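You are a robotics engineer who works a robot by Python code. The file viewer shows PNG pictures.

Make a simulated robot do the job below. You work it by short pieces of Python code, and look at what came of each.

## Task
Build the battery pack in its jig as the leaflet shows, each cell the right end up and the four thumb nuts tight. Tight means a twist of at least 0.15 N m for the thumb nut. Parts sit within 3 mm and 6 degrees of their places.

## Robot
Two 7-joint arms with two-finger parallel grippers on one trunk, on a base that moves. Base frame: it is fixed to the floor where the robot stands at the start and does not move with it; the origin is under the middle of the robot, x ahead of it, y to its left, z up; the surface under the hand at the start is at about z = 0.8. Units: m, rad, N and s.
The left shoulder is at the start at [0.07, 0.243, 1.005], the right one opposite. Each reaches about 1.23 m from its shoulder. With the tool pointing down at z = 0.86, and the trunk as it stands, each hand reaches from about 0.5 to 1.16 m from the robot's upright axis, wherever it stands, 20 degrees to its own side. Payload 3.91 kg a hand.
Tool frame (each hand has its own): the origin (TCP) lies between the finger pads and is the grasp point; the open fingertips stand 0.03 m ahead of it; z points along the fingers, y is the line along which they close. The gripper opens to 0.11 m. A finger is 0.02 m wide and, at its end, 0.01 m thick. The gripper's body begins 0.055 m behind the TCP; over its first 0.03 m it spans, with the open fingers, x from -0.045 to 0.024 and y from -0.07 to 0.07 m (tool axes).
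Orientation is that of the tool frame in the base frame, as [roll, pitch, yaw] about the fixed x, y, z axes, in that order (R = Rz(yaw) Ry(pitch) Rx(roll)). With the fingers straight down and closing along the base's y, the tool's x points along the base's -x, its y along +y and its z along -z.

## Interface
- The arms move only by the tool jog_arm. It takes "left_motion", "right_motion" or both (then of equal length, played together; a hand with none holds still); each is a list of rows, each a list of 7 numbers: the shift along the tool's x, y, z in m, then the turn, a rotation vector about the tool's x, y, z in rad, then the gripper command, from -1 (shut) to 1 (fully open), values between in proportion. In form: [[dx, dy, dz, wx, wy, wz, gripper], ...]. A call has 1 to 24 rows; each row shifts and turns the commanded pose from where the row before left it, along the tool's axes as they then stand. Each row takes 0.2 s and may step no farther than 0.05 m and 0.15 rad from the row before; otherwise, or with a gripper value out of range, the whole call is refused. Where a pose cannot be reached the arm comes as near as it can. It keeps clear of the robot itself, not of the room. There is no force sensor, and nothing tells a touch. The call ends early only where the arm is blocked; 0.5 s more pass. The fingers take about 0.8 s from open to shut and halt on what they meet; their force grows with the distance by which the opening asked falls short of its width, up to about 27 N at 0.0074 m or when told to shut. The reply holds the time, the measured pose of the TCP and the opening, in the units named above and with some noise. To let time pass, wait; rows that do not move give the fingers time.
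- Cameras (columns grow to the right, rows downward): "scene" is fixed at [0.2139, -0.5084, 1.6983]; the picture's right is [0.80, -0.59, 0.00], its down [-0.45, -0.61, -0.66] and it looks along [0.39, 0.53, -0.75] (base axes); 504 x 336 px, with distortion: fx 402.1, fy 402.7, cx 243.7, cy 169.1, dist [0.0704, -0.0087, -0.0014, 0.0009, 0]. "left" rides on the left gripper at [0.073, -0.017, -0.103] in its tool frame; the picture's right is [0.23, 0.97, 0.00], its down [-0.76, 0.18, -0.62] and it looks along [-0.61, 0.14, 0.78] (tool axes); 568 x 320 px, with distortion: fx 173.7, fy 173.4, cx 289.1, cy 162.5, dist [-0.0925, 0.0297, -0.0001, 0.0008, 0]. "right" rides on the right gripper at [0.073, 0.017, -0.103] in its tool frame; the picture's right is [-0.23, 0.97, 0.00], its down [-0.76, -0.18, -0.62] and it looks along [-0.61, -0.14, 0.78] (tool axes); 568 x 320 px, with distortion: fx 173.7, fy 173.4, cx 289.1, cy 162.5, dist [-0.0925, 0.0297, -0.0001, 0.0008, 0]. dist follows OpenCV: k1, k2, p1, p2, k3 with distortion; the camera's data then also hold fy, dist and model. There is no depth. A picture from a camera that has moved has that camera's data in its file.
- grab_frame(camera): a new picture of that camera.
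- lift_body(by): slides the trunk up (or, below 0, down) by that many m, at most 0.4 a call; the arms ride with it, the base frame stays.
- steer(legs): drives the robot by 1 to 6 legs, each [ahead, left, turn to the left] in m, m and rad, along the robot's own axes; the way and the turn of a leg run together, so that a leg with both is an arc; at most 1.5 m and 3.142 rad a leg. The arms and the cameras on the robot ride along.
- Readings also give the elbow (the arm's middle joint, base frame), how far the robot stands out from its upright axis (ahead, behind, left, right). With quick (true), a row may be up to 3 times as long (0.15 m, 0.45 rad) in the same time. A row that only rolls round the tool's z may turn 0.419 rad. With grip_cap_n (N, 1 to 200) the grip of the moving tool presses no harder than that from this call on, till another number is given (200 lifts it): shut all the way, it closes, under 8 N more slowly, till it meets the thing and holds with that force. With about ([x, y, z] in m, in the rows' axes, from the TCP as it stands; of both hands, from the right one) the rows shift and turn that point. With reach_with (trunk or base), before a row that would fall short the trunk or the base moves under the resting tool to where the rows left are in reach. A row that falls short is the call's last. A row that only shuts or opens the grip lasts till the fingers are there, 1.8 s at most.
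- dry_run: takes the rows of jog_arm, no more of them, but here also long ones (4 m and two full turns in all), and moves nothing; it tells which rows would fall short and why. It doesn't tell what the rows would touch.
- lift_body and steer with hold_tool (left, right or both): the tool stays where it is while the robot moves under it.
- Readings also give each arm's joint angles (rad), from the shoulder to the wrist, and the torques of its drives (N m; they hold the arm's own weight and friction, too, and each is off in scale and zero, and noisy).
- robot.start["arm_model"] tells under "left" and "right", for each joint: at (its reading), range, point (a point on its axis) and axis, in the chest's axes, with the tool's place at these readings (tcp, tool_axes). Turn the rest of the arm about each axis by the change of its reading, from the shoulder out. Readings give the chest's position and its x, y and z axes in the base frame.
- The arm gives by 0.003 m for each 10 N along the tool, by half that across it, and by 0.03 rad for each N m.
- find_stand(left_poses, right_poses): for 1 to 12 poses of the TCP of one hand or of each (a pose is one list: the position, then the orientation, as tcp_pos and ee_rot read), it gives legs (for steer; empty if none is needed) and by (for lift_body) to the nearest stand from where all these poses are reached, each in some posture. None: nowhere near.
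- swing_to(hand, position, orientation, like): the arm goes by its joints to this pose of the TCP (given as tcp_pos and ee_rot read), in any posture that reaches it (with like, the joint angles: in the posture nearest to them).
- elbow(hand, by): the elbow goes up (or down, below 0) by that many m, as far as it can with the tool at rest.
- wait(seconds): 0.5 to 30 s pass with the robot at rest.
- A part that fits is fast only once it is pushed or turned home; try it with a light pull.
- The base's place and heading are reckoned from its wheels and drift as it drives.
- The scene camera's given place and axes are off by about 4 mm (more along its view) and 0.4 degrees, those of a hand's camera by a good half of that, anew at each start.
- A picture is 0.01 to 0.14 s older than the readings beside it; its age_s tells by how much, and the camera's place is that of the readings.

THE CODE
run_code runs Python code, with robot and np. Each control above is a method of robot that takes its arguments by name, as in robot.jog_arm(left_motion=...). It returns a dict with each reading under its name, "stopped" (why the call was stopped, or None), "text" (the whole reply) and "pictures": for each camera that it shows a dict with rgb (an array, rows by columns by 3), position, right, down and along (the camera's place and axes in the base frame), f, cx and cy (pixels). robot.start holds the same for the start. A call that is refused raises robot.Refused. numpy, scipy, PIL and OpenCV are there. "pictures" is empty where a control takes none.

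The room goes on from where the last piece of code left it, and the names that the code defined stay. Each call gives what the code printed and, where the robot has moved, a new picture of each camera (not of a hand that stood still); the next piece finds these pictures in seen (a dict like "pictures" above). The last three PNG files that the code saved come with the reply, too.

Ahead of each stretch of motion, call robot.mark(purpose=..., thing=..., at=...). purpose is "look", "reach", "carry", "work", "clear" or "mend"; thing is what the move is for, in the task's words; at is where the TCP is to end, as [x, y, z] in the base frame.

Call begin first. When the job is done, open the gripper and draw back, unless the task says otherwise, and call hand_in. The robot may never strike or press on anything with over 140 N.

Request:
begin()

```text
The code runs in /workdir/runs/start0.
time_s: 0.0
left_tcp_pos: [0.8325, 0.2277, 1.1237]
left_ee_rot: [3.14, -0.003, -3.141]
left_grip_width: 0.1099
left_joint angles: [1.761, 0.667, -1.246, 1.494, 1.691, -2.014, 0.878]
left_joint torques: [41.99, -3.33, 20.2, -0.52, -0.05, -0.15, -0.17]
left_elbow: [0.5069, 0.5477, 1.1018]
right_tcp_pos: [0.714, -0.3573, 1.1077]
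right_ee_rot: [3.14, -0.003, -3.141]
right_grip_width: 0.11
right_joint angles: [1.777, 0.988, -1.253, 1.791, -1.342, 2.012, -2.271]
right_joint torques: [37.36, -4.86, 17.69, -3.61, 0.16, 0.13, -0.03]
right_elbow: [0.3877, -0.6763, 1.0808]
trunk travel left (down, up): [-0.45, 0.49]
robot x, y, heading: [-0.0028, 0.0022, 0.002]
stands out: [0.899, 0.27, 0.644, 0.768]
chest position: [0.0093, -0.0009, 1.0047]
chest axes: [[1.0, 0.0, -0.01], [0.0, 1.0, 0.0011], [0.01, -0.0011, 0.9999]]
at 0 s; pictures: scene, right, left
```

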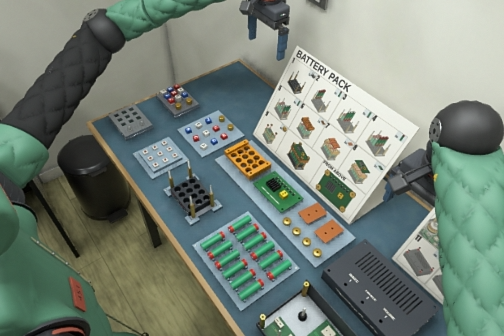

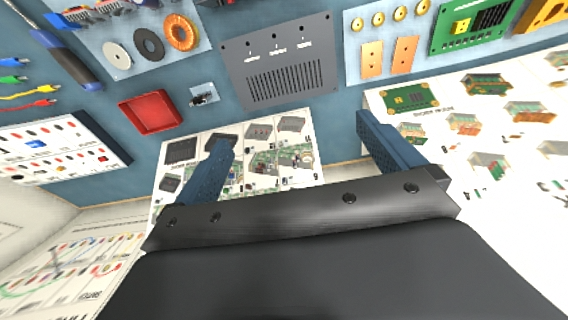

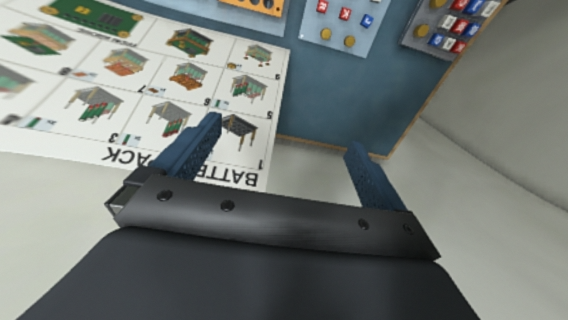

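```python
import cv2, numpy as np, os, json
from PIL import Image
print(os.getcwd(), os.listdir('.'))
print(robot.start.keys())
P=robot.start['pictures']
for k,v in P.items():
    print(k,{a:(b if a!='rgb' else b.shape) for a,b in v.items()})
print(robot.start['arm_model'])
def up(img,box,s,name):
    x0,y0,x1,y1=box
    c=img[y0:y1,x0:x1]
    c=cv2.resize(c,None,fx=s,fy=s,interpolation=cv2.INTER_CUBIC)
    Image.fromarray(c).save(name)
up(P['scene']['rgb'],(245,35,425,230),6,'a.png')
up(P['scene']['rgb'],(140,125,365,320),5,'b.png')
up(P['left']['rgb'][::-1,::-1].copy(),(268,120,568,320),4,'c.png')
```

```text
/workdir/runs/start0 ['now.json', '.link', '.new', '.mark', '.shown', 'printed.txt', 'pics']
dict_keys(['stopped', 'text', 'time_s', 'left_tcp_pos', 'left_ee_rot', 'left_grip_width', 'left_joint angles', 'left_joint torques', 'left_elbow', 'right_tcp_pos', 'right_ee_rot', 'right_grip_width', 'right_joint angles', 'right_joint torques', 'right_elbow', 'trunk travel left (down, up)', 'robot x, y, heading', 'stands out', 'chest position', 'chest axes', 'pictures', 'arm_model'])
scene {'position': array([ 0.2139, -0.5084,  1.6983]), 'right': array([ 0.8049, -0.5934,  0.    ]), 'down': array([-0.4462, -0.6053, -0.6591]), 'along': array([ 0.3911,  0.5306, -0.752 ]), 'f': 402.1, 'cx': 243.7, 'cy': 169.1, 'fy': 402.7, 'dist': array([ 0.0704, -0.0087, -0.0014,  0.0009,  0.    ]), 'model': 'radial', 'age_s': 0.042, 'rgb': (336, 504, 3)}
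right {'position': array([ 0.6404, -0.3402,  1.2128]), 'right': array([2.260e-01, 9.741e-01, 8.000e-04]), 'down': array([ 0.7628, -0.1775,  0.6218]), 'along': array([ 0.6059, -0.1398, -0.7832]), 'f': 173.7, 'cx': 289.1, 'cy': 162.5, 'fy': 173.4, 'dist': array([-0.0925,  0.0297, -0.0001,  0.0008,  0.    ]), 'model': 'radial', 'age_s': 0.029, 'rgb': (320, 568, 3)}
left {'position': array([0.7601, 0.2095, 1.2265]), 'right': array([-0.2268,  0.9739,  0.0012]), 'down': array([0.7615, 0.1765, 0.6237]), 'along': array([ 0.6072,  0.1423, -0.7816]), 'f': 173.7, 'cx': 289.1, 'cy': 162.5, 'fy': 173.4, 'dist': array([-0.0925,  0.0297, -0.0001,  0.0008,  0.    ]), 'model': 'radial', 'age_s': 0.016, 'rgb': (320, 568, 3)}
{'left': {'at': [1.76051, 0.66706, -1.24651, 1.49365, 1.69087, -2.01394, 0.87738], 'range': [[-1.15192, 2.96706], [-0.40143, 2.56563], [-2.56563, 2.56563], [0.03491, 2.51327], [-2.86234, 2.86234], [-2.00713, 2.00713], [-3.00197, 3.00197]], 'point': [[0.06, 0.1569, 0.0012], [0.06, 0.2436, 0.0011], [0.1849, 0.344, 0.0263], [0.4954, 0.5506, 0.101], [0.6134, 0.4647, 0.1758], [0.8066, 0.229, 0.3252], [0.8077, 0.229, 0.2702]], 'axis': [[0.0, -1.0, 0.0011], [-0.1984, 0.001, 0.9801], [-0.77, -0.6188, -0.1552], [0.3813, -0.2513, -0.8896], [-0.5694, 0.6943, -0.4401], [-0.7688, -0.6394, -0.0142], [-0.019, 0.0007, 0.9998]], 'slides': [False, False, False, False, False, False, False], 'tcp': [0.8102, 0.2289, 0.1352], 'tool_axes': [[-0.9998, -0.0002, -0.019], [-0.0002, 1.0, -0.0007], [0.019, -0.0007, -0.9998]]}, 'right': {'at': [1.77675, 0.98821, -1.25245, 1.79001, -1.34181, 2.01306, -2.27085], 'range': [[-1.15192, 2.96706], [-0.40143, 2.56563], [-2.56563, 2.56563], [0.03491, 2.51327], [-2.86234, 2.86234], [-2.00713, 2.00713], [-3.00197, 3.00197]], 'point': [[0.06, -0.1548, 0.0015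], [0.06, -0.2414, 0.0016], [0.1471, -0.3769, 0.0209], [0.3768, -0.6735, 0.0835], [0.4937, -0.589, 0.1615], [0.6885, -0.3541, 0.3102], [0.6895, -0.3542, 0.2552]], 'axis': [[0.0, -1.0, 0.0011], [0.2142, -0.001, -0.9768], [0.5374, -0.8349, 0.1188], [-0.4587, -0.1712, 0.8719], [0.5739, 0.6921, 0.4379], [-0.7648, 0.644, -0.0156], [0.019, -0.0017, -0.9998]], 'slides': [False, False, False, False, False, False, False], 'tcp': [0.6921, -0.3544, 0.1202], 'tool_axes': [[-0.9998, -0.0002, -0.019], [-0.0002, 1.0, -0.0017], [0.019, -0.0017, -0.9998]]}}
at 0 s; pictures: a.png, b.png, c.png
```

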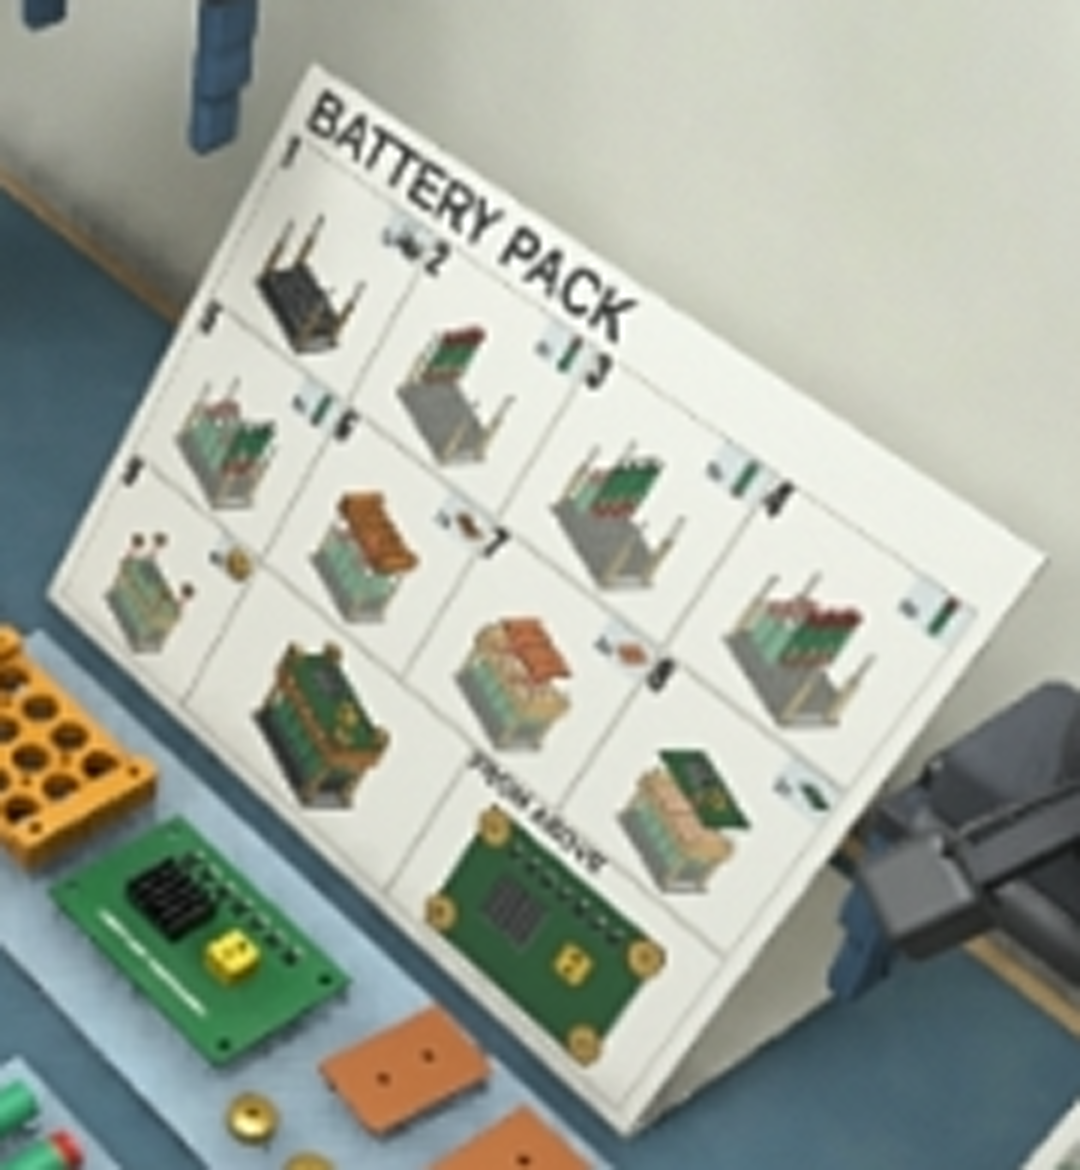

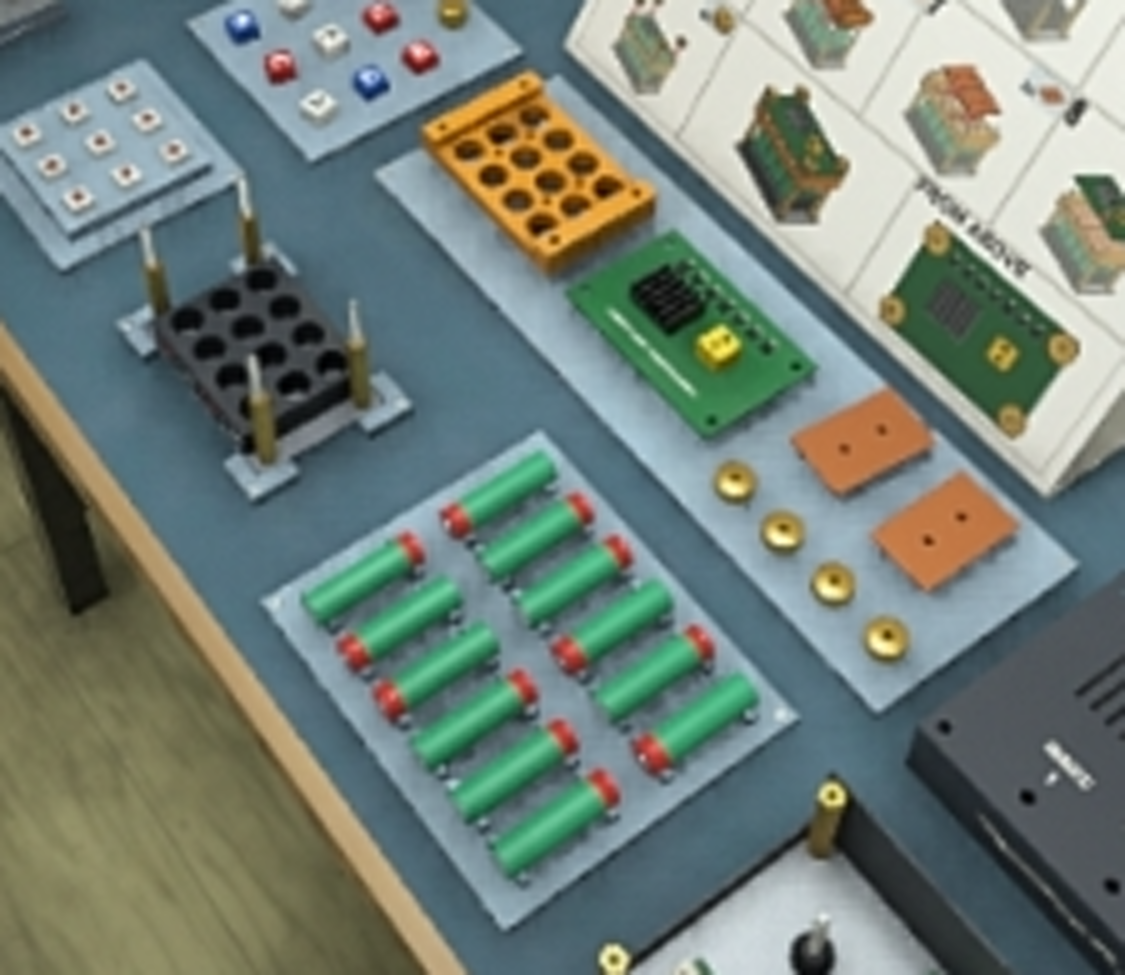

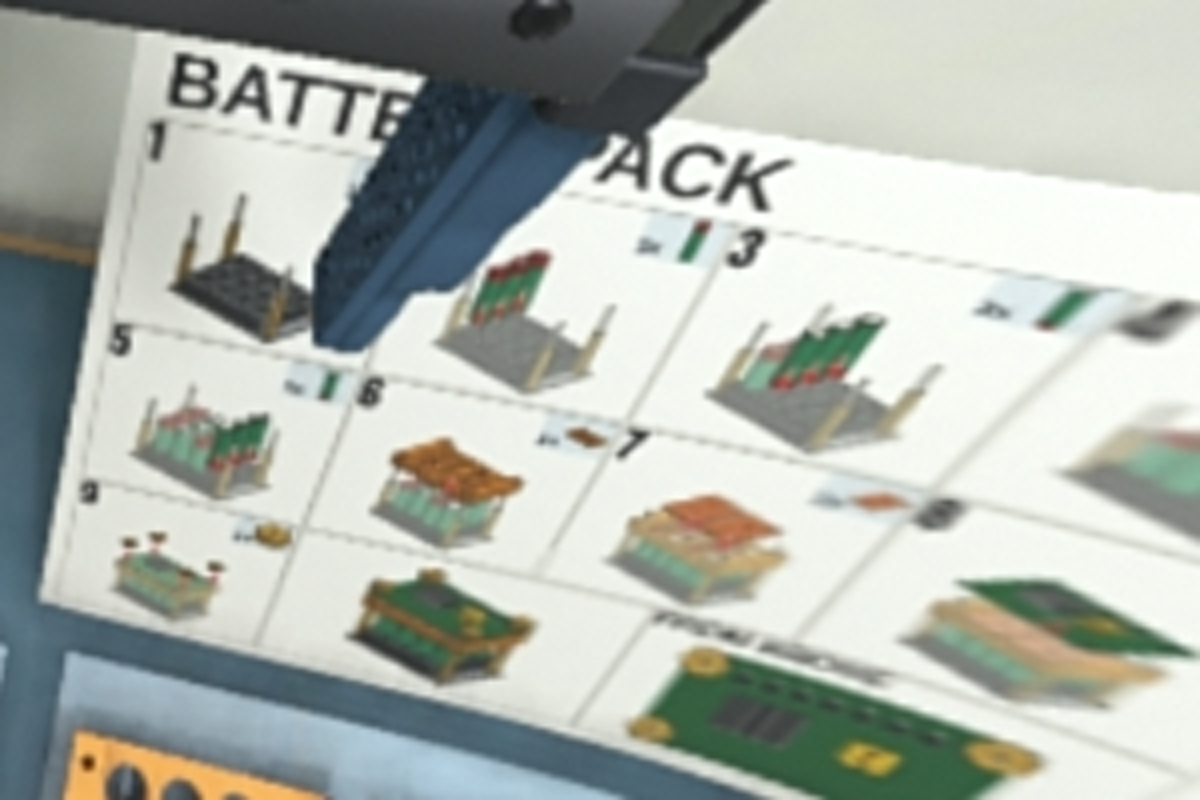

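```python
src = r'''
import cv2, numpy as np
from PIL import Image
from scipy.spatial.transform import Rotation as Rot
def Kof(c): return np.array([[c['f'],0,c['cx']],[0,c['fy'],c['cy']],[0,0,1.]])
def Rof(c):
    R=np.stack([c['right'],c['down'],c['along']],1).astype(float)
    u,s,vt=np.linalg.svd(R); return u@vt
def proj(c,X):
    X=np.asarray(X,float); sh=X.shape[:-1]
    Xc=(X.reshape(-1,3)-c['position'])@Rof(c)
    x=Xc[:,0]/Xc[:,2]; y=Xc[:,1]/Xc[:,2]
    k1,k2,p1,p2,k3=c['dist']; r2=x*x+y*y
    rad=1+k1*r2+k2*r2*r2+k3*r2**3
    xd=x*rad+2*p1*x*y+p2*(r2+2*x*x); yd=y*rad+p1*(r2+2*y*y)+2*p2*x*y
    uv=np.stack([c['f']*xd+c['cx'],c['fy']*yd+c['cy']],1)
    uv[Xc[:,2]<=0.005]=-1e4
    return uv.reshape(sh+(2,))
def ray(c,uv):
    uv=np.asarray(uv,float).reshape(-1,2)
    xd=(uv[:,0]-c['cx'])/c['f']; yd=(uv[:,1]-c['cy'])/c['fy']
    x=xd.copy(); y=yd.copy(); k1,k2,p1,p2,k3=c['dist']
    for i in range(60):
        r2=x*x+y*y; rad=1+k1*r2+k2*r2*r2+k3*r2**3
        x=0.5*x+0.5*(xd-(2*p1*x*y+p2*(r2+2*x*x)))/rad; y=0.5*y+0.5*(yd-(p1*(r2+2*y*y)+2*p2*x*y))/rad
    d=np.stack([x,y,np.ones_like(x)],1)@Rof(c).T
    return d/np.linalg.norm(d,axis=1,keepdims=True)
def onz(c,uv,z):
    d=ray(c,uv); t=(z-c['position'][2])/d[:,2]
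    r=c['position']+d*t[:,None]
    return r[0] if len(r)==1 else r
def tri(obs):
    A=np.zeros((3,3)); b=np.zeros(3)
    for c,uv in obs:
        d=ray(c,uv)[0]; M=np.eye(3)-np.outer(d,d); A+=M; b+=M@c['position']
    X=np.linalg.solve(A,b)
    return X,[np.round(proj(c,X)-np.array(uv),2) for c,uv in obs]
def up(img,box,s,name=None,grid=0):
    x0,y0,x1,y1=box
    c=np.clip(img[y0:y1,x0:x1],0,255).astype(np.float32)
    c=np.clip(cv2.resize(c,None,fx=s,fy=s,interpolation=cv2.INTER_CUBIC),0,255).astype(np.uint8)
    if grid:
        for x in range((x0//grid+1)*grid,x1,grid):
            X=int((x-x0+0.5)*s); cv2.line(c,(X,0),(X,8),(255,0,255),1); cv2.putText(c,str(x),(X-10,20),0,0.4,(255,0,255),1)
        for y in range((y0//grid+1)*grid,y1,grid):
            Y=int((y-y0+0.5)*s); cv2.line(c,(0,Y),(8,Y),(255,0,255),1); cv2.putText(c,str(y),(10,Y+4),0,0.4,(255,0,255),1)
    if name: Image.fromarray(c).save(name)
    return c
def plane_view(c,O,U,V,nu,nv):
    j,i=np.meshgrid(np.arange(nu),np.arange(nv))
    X=np.asarray(O)+j[...,None]*np.asarray(U)+i[...,None]*np.asarray(V)
    uv=proj(c,X).astype(np.float32)
    return np.clip(cv2.remap(c['rgb'].astype(np.float32),uv[...,0],uv[...,1],cv2.INTER_CUBIC),0,255).astype(np.uint8)
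def top(c,z,xr,yr,res=0.0005,name=None,grid=0.02):
    # picture: up = +x, left = +y
    nu=int(round((yr[1]-yr[0])/res)); nv=int(round((xr[1]-xr[0])/res))
    im=plane_view(c,[xr[1],yr[1],z],[0,-res,0],[-res,0,0],nu,nv).copy()
    if grid:
        for k in range(int(np.ceil(xr[0]/grid)),int(np.floor(xr[1]/grid))+1):
            Y=int(round((xr[1]-k*grid)/res)); cv2.line(im,(0,Y),(10,Y),(255,0,255),1); cv2.putText(im,'%.3f'%(k*grid),(12,Y+4),0,0.4,(255,0,255),1)
            for l in range(int(np.ceil(yr[0]/grid)),int(np.floor(yr[1]/grid))+1):
                X=int(round((yr[1]-l*grid)/res)); cv2.circle(im,(X,Y),1,(255,0,255),-1)
        for l in range(int(np.ceil(yr[0]/grid)),int(np.floor(yr[1]/grid))+1):
            X=int(round((yr[1]-l*grid)/res)); cv2.line(im,(X,0),(X,10),(255,0,255),1); cv2.putText(im,'%.2f'%(l*grid),(X-16,22),0,0.4,(255,0,255),1)
    if name: Image.fromarray(im).save(name)
    return im
'''
open('lib.py','w').write(src); exec(src)
def avg(cam,n=8):
    fs=[robot.grab_frame(camera=cam) for i in range(n)]
    ps=[f['pictures'][cam] for f in fs]
    c=dict(ps[-1]); c['rgb']=np.mean([p['rgb'].astype(np.float32) for p in ps],0)
    for k in ['position','right','down','along']: c[k]=np.mean([p[k] for p in ps],0)
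    c['fs']=fs
    return c
r=robot.grab_frame(camera='scene'); print(r.keys()); print(r['text'])
S0=avg('scene',12); L0=avg('left',8); R0=avg('right',8)
print([p['pictures']['left']['position'] for p in L0['fs']])
print(S0['fs'][-1]['text'])
top(S0,0.8,(0.40,0.95),(-0.35,0.35),0.0006,'a.png',0.05)
top(R0,0.8,(0.40,0.95),(-0.35,0.35),0.0006,'b.png',0.05)
up(R0['rgb'][::-1,::-1],(0,100,240,320),5,'c.png')
```

```text
dict_keys(['stopped', 'text', 'taken', 'pictures'])
taken
[array([0.7601, 0.2095, 1.2265]), array([0.7601, 0.2095, 1.2265]), array([0.7601, 0.2095, 1.2265]), array([0.7601, 0.2095, 1.2265]), array([0.7601, 0.2095, 1.2265]), array([0.7601, 0.2095, 1.2265]), array([0.7601, 0.2095, 1.2265]), array([0.7601, 0.2095, 1.2265])]
taken
at 0 s; pictures: a.png, b.png, c.png
```

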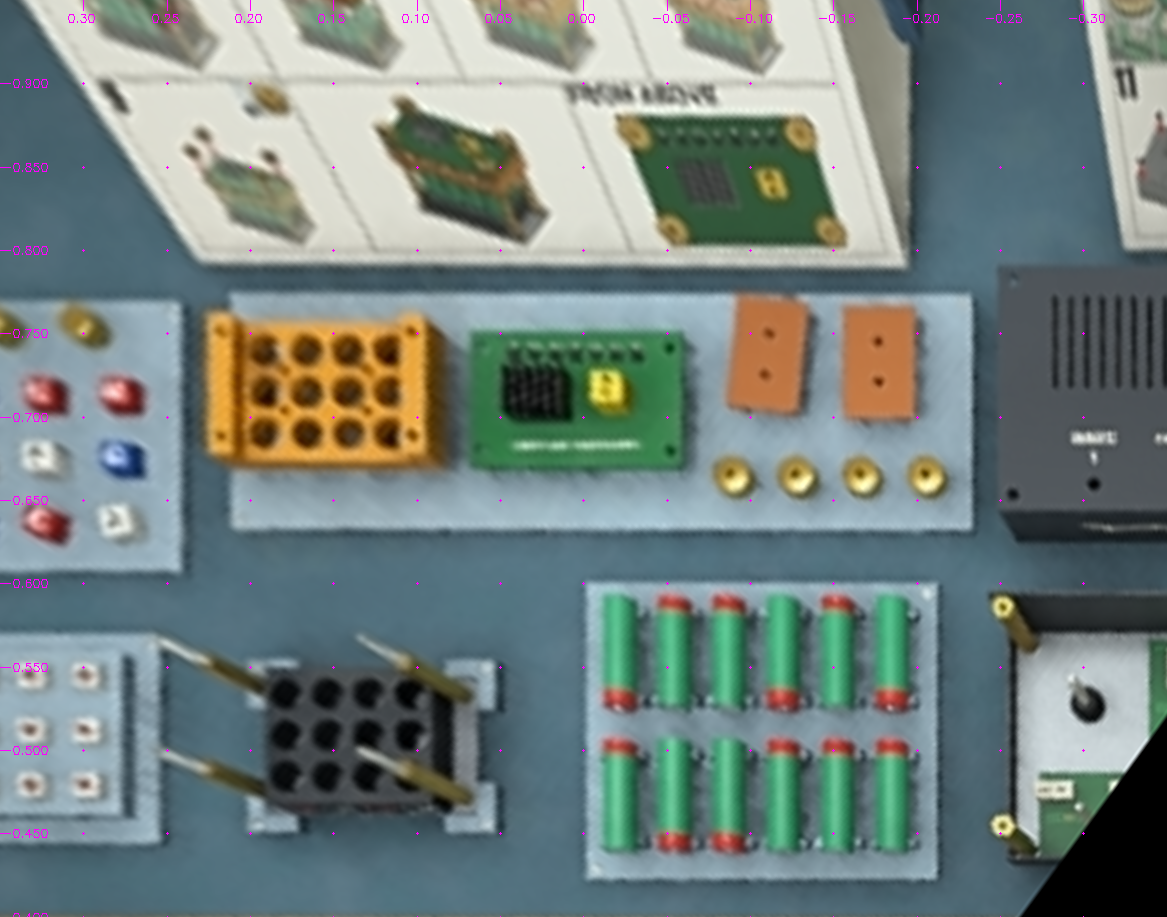

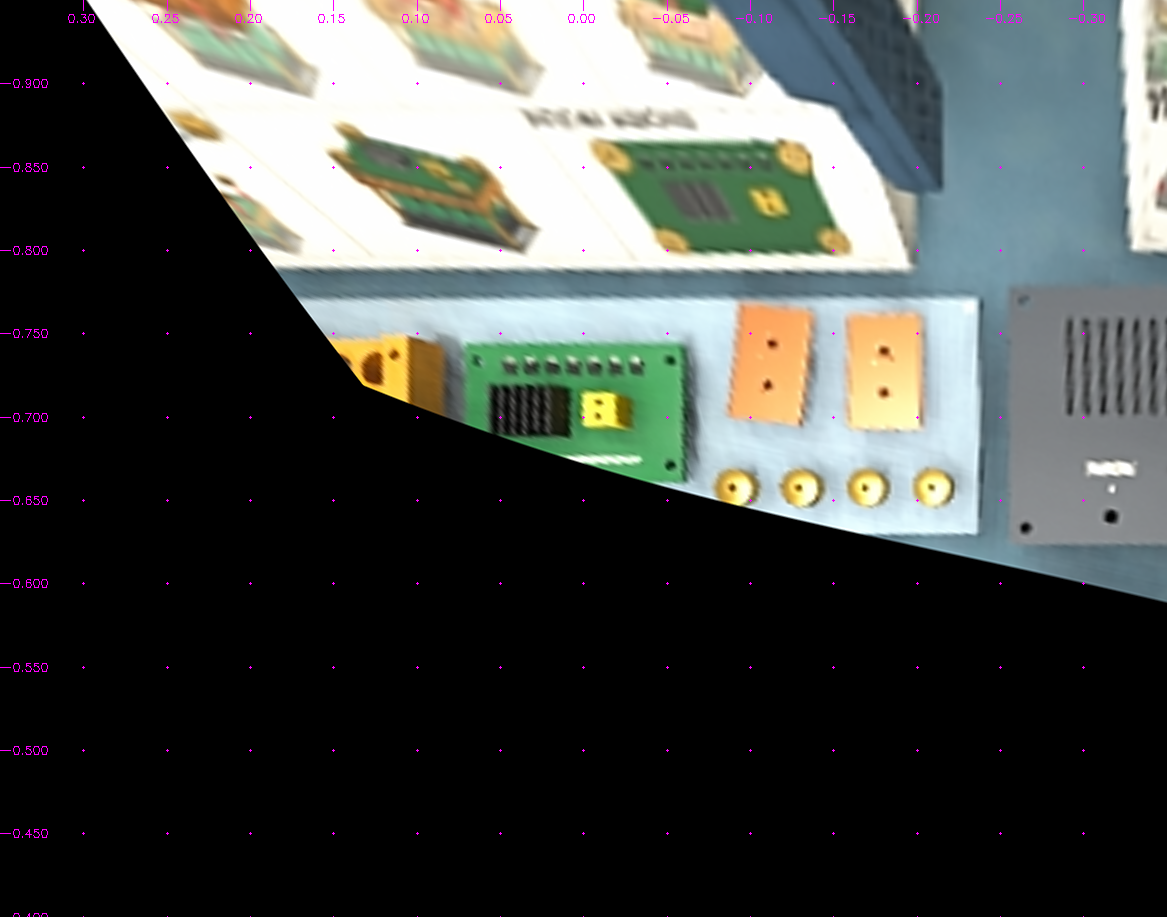

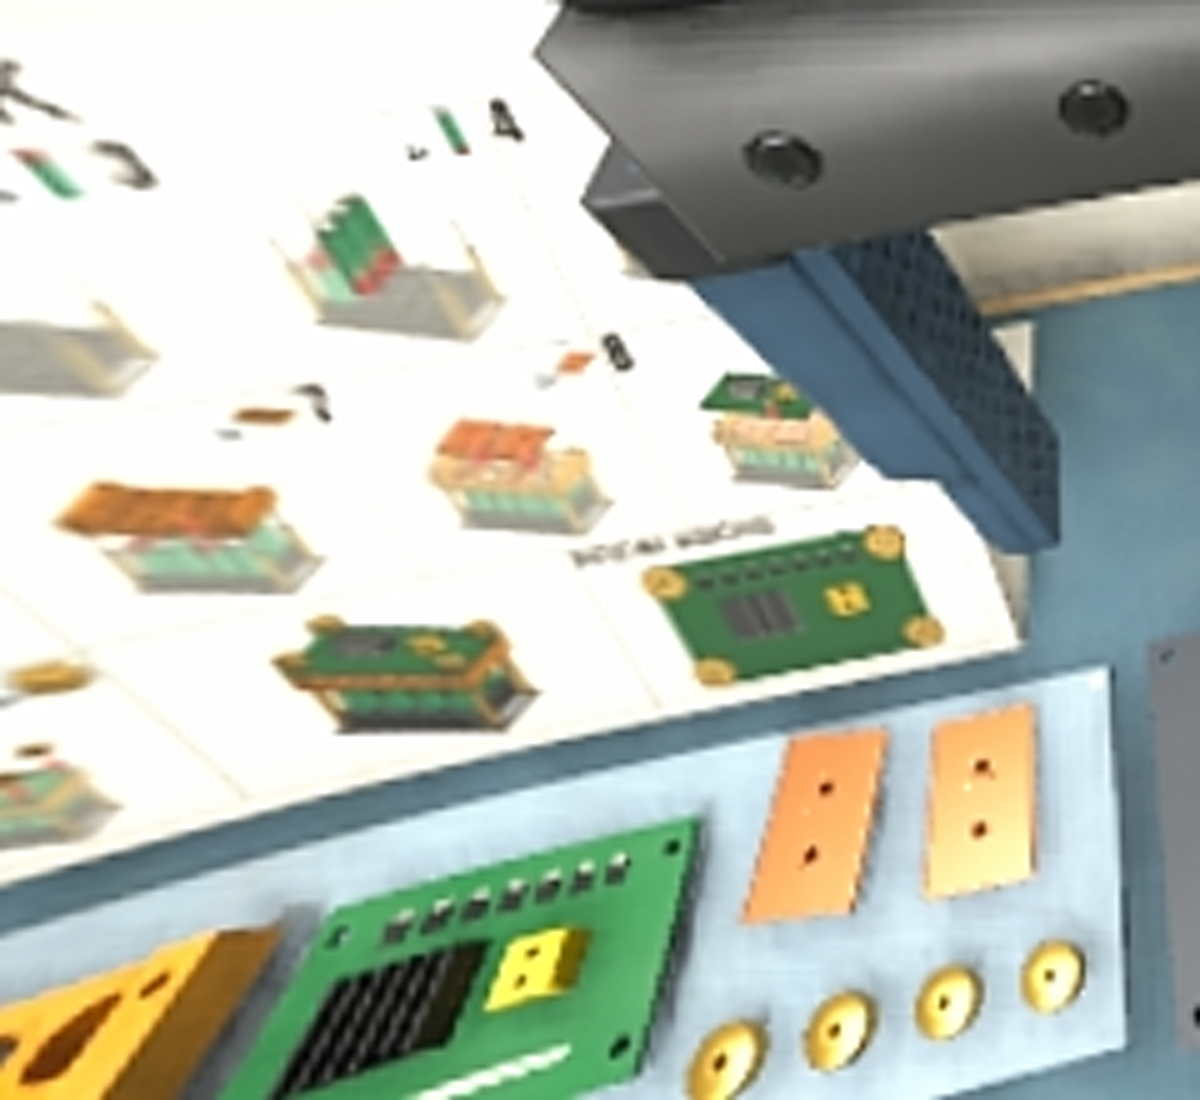

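```python
X,e=tri([(S0,(245+313/6-.5,35+63/6-.5)),(L0,(265,191.5))]); print(X,e)
X2,e=tri([(S0,(245+47/6-.5,35+597/6-.5)),(L0,(567-(268+40/4-.5),319-(120+603/4-.5)))]); print(X2,e)
X3,e=tri([(S0,(245+632/6-.5,35+1135/6-.5)),(R0,(567-(1022/5-.5),319-(100+647/5-.5)))]); print(X3,e)
U=(X3-X2); W=np.linalg.norm(U); U/=W; V=X2-X; V-=U*(V@U); H=np.linalg.norm(V); V/=H; print(W,H)
res=0.00033
for c,n in [(S0,'a.png'),(L0,'b.png'),(R0,'c.png')]:
    Image.fromarray(plane_view(c,X,U*res,V*res,int(W/res),int(H/res))).save(n)
LEAF=(X,U,V,W,H)
```

```text
[0.93415348 0.21774637 1.07192973] [array([ 0.14, -0.21]), array([ 0.09, -0.5 ])]
[0.78822708 0.21953177 0.81015119] [array([ 0.93, -0.04]), array([ 1.07, -1.07])]
[ 0.78327232 -0.20120388  0.81476178] [array([0.25, 0.32]), array([ 0.47, -0.05])]
0.42079008392231276 0.299694994133025
at 0 s; pictures: a.png, b.png, c.png
```

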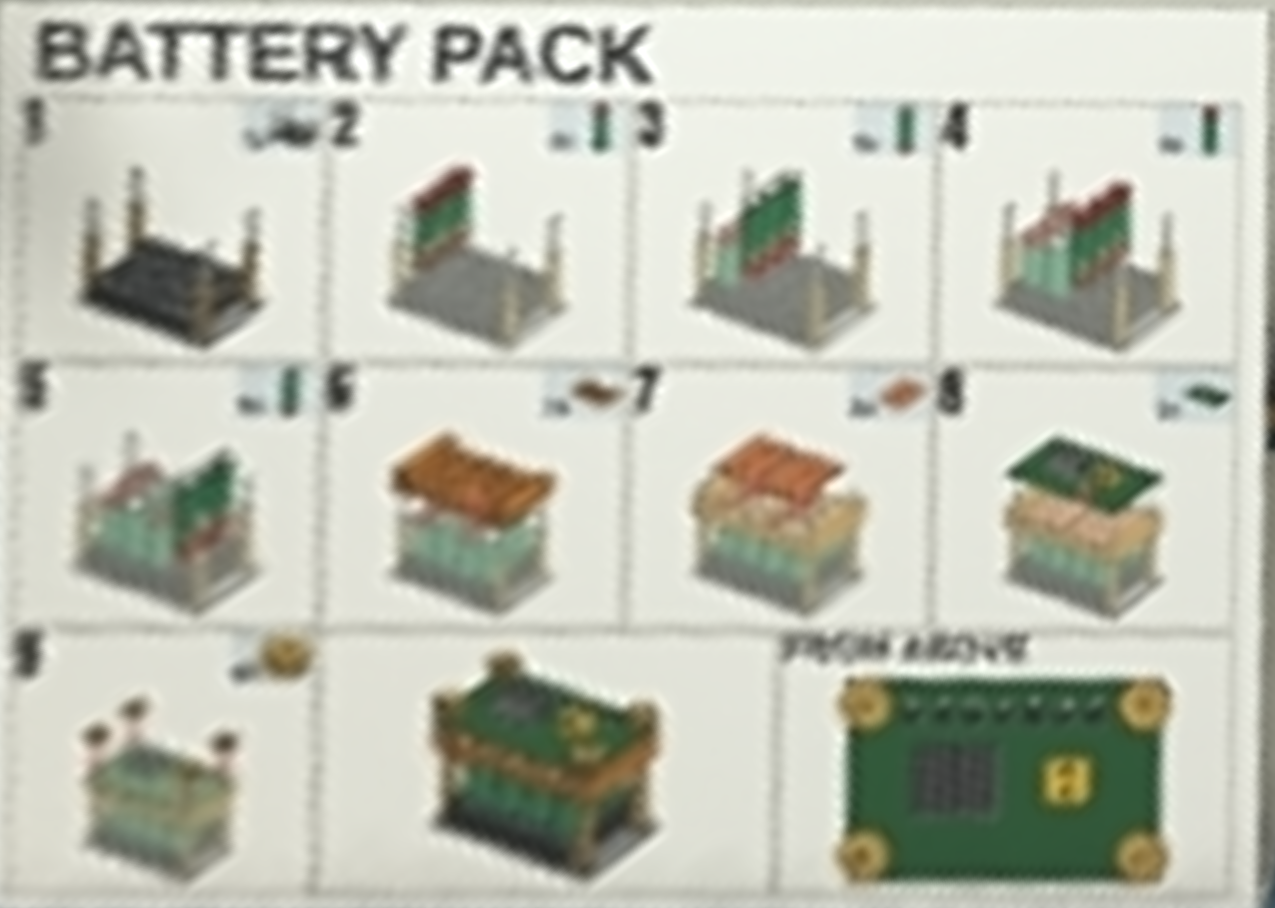

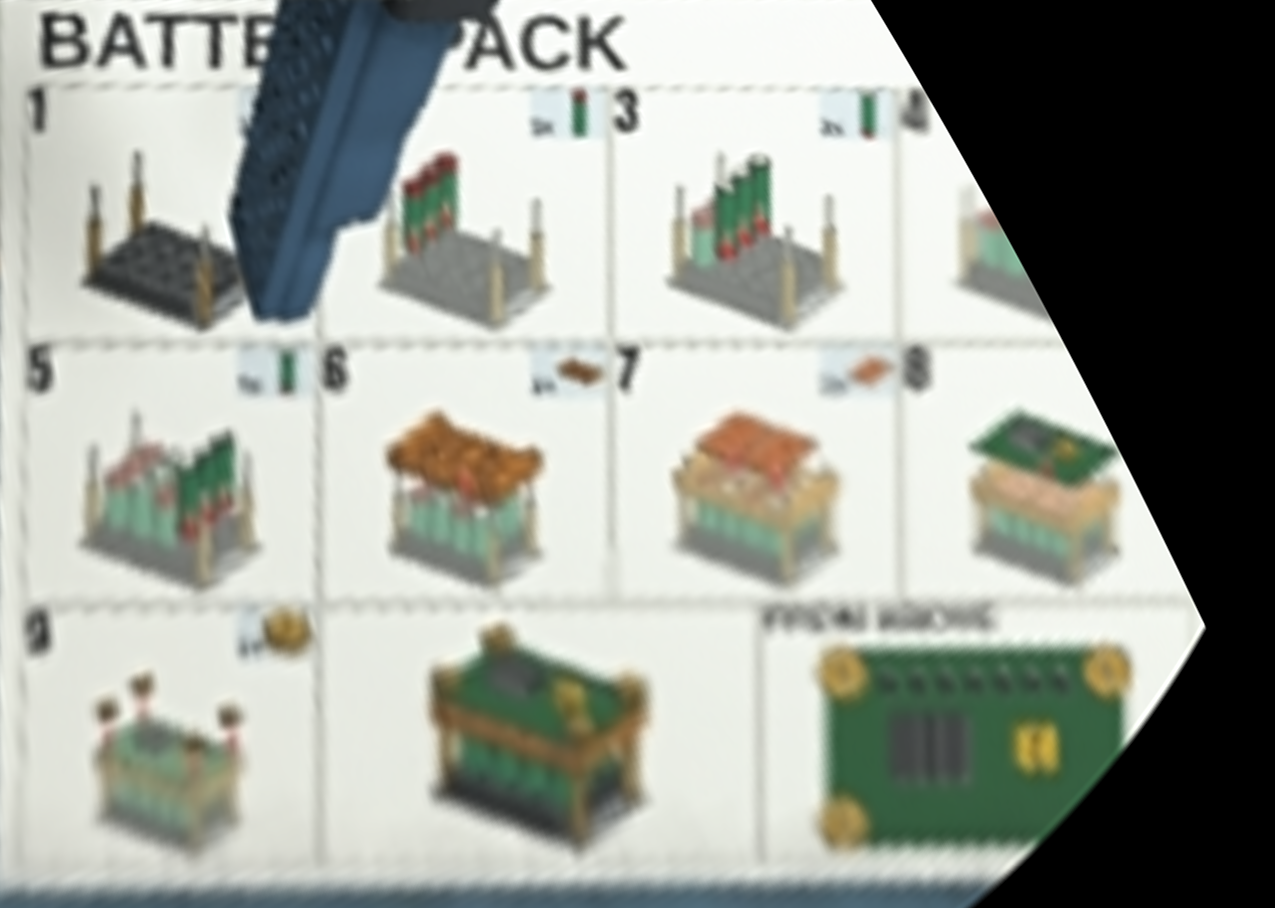

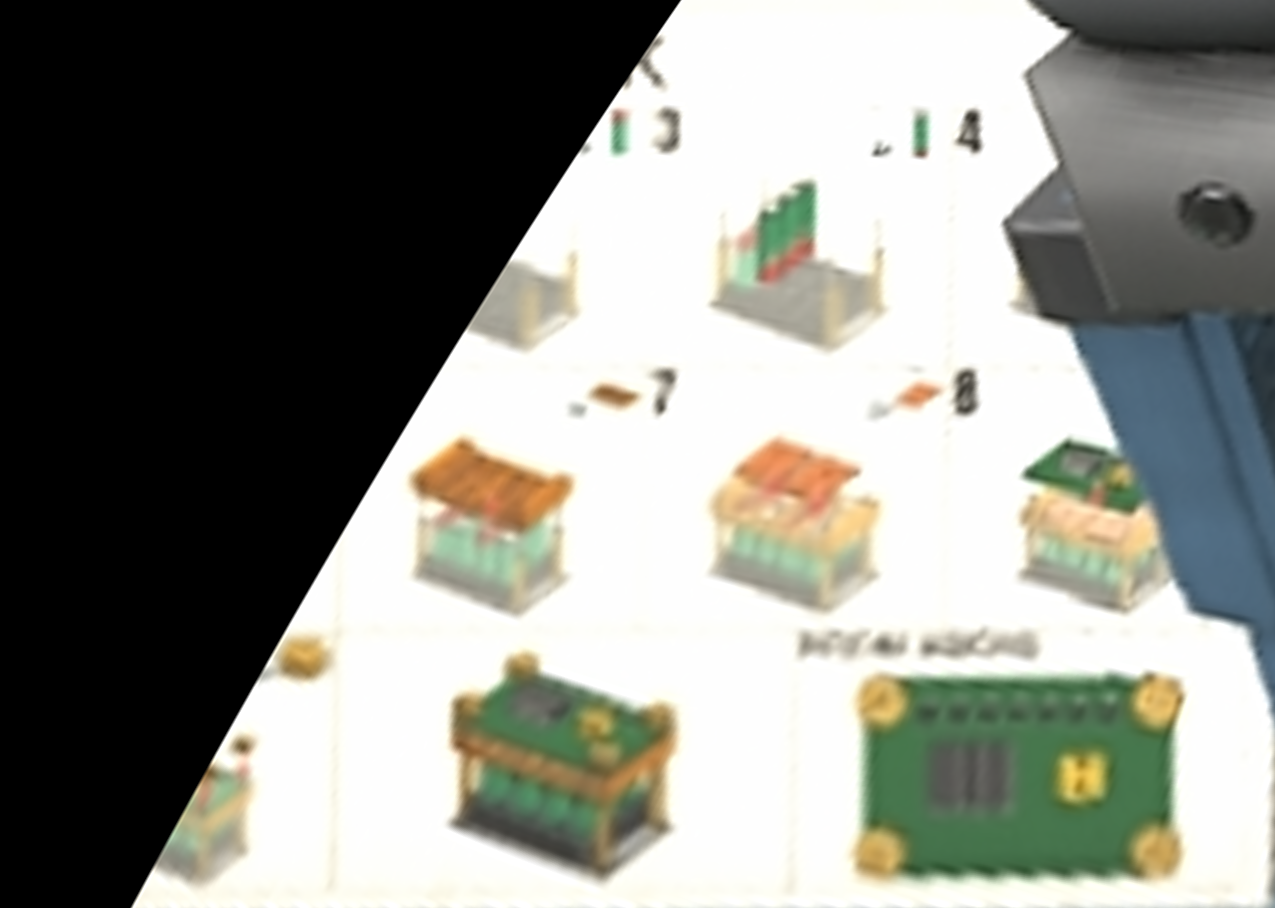

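```python
src2 = r'''
from scipy.optimize import least_squares
AM=robot.start['arm_model']
def rotv(v): return Rot.from_rotvec(v).as_matrix()
def Rx(a): return rotv([a,0,0])
def Ry(a): return rotv([0,a,0])
def Rz(a): return rotv([0,0,a])
def rpy2R(r): return Rot.from_euler('xyz',r).as_matrix()
def R2rpy(R): return Rot.from_matrix(R).as_euler('xyz')
def _rod(a,t):
    K=np.array([[0,-a[2],a[1]],[a[2],0,-a[0]],[-a[1],a[0],0]]); return np.eye(3)+np.sin(t)*K+(1-np.cos(t))*K@K
_A={h:(np.array(AM[h]['at']),np.array(AM[h]['point']),np.array(AM[h]['axis'])/np.linalg.norm(AM[h]['axis'],axis=1,keepdims=True),np.array(AM[h]['tcp']),np.array(AM[h]['tool_axes']).T,np.array(AM[h]['range'])) for h in AM}
def fk(h,q,cp=np.zeros(3),cR=np.eye(3),full=False):
    at,pt,ax,tcp,TR,rg=_A[h]
    R=cR.copy(); t=np.array(cp,float); pts=[]; axs=[]
    for i in range(7):
        pts.append(R@pt[i]+t); axs.append(R@ax[i])
        Ri=_rod(ax[i],q[i]-at[i]); t=t+R@(pt[i]-Ri@pt[i]); R=R@Ri
    p=R@tcp+t; RR=R@TR
    return (p,RR,np.array(pts),np.array(axs)) if full else (p,RR)
def ik(h,p,R,q0,cp,cR=np.eye(3),it=80,center=0.0):
    rg=_A[h][5]; q=np.array(q0,float); mid=rg.mean(1); half=(rg[:,1]-rg[:,0])/2
    for k in range(it):
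        pp,RR,pts,axs=fk(h,q,cp,cR,True)
        e=np.r_[p-pp,0.3*Rot.from_matrix(R@RR.T).as_rotvec()]
        J=np.vstack([np.cross(axs,pp-pts).T,0.3*axs.T])
        Jp=J.T@np.linalg.inv(J@J.T+1e-4*np.eye(6))
        dq=Jp@e
        if center and k<it-10:
            u=(q-mid)/half; dq+=(np.eye(7)-Jp@J)@(-center*u**5)
        elif np.linalg.norm(e)<1e-5: break
        n=np.abs(dq).max()
        if n>0.3: dq*=0.3/n
        q=np.clip(q+dq,rg[:,0],rg[:,1])
    pp,RR,pts,axs=fk(h,q,cp,cR,True)
    err=np.linalg.norm(np.r_[p-pp,0.3*Rot.from_matrix(R@RR.T).as_rotvec()])
    return q,err,min((q-rg[:,0]).min(),(rg[:,1]-q).min()),pts
'''
open('lib2.py','w').write(src2); exec(src2)
st=robot.start
for h in ['left','right']:
    p,R,pts,axs=fk(h,st[h+'_joint angles'],np.array(st['chest position']),np.array(st['chest axes']).T,True)
    print(p,st[h+'_tcp_pos'],np.round(pts,3),np.linalg.norm(np.diff(pts,axis=0),axis=1))
up(S0['rgb'],(158,152,230,230),14,'a.png',10)
up(S0['rgb'],(215,132,305,218),12,'b.png',10)
up(S0['rgb'],(188,206,305,315),10,'c.png',10)
```

```text
[0.82062001 0.22769055 1.13263262] [0.8325, 0.2277, 1.1237] [[0.069 0.156 1.005]
 [0.069 0.243 1.005]
 [0.194 0.343 1.03 ]
 [0.506 0.55  1.102]
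 [0.624 0.464 1.175]
 [0.819 0.228 1.323]
 [0.819 0.228 1.268]] [0.08670011 0.16222345 0.38037044 0.16400895 0.33941676 0.05500828]
[ 0.70251348 -0.35488128  1.11739581] [0.714, -0.3573, 1.1077] [[ 0.069 -0.156  1.005]
 [ 0.069 -0.242  1.005]
 [ 0.157 -0.378  1.024]
 [ 0.387 -0.674  1.084]
 [ 0.505 -0.59   1.161]
 [ 0.701 -0.355  1.307]
 [ 0.701 -0.355  1.252]] [0.08660011 0.16223489 0.38034056 0.16398303 0.33946643 0.05500647]
at 0 s; pictures: a.png, b.png, c.png
```

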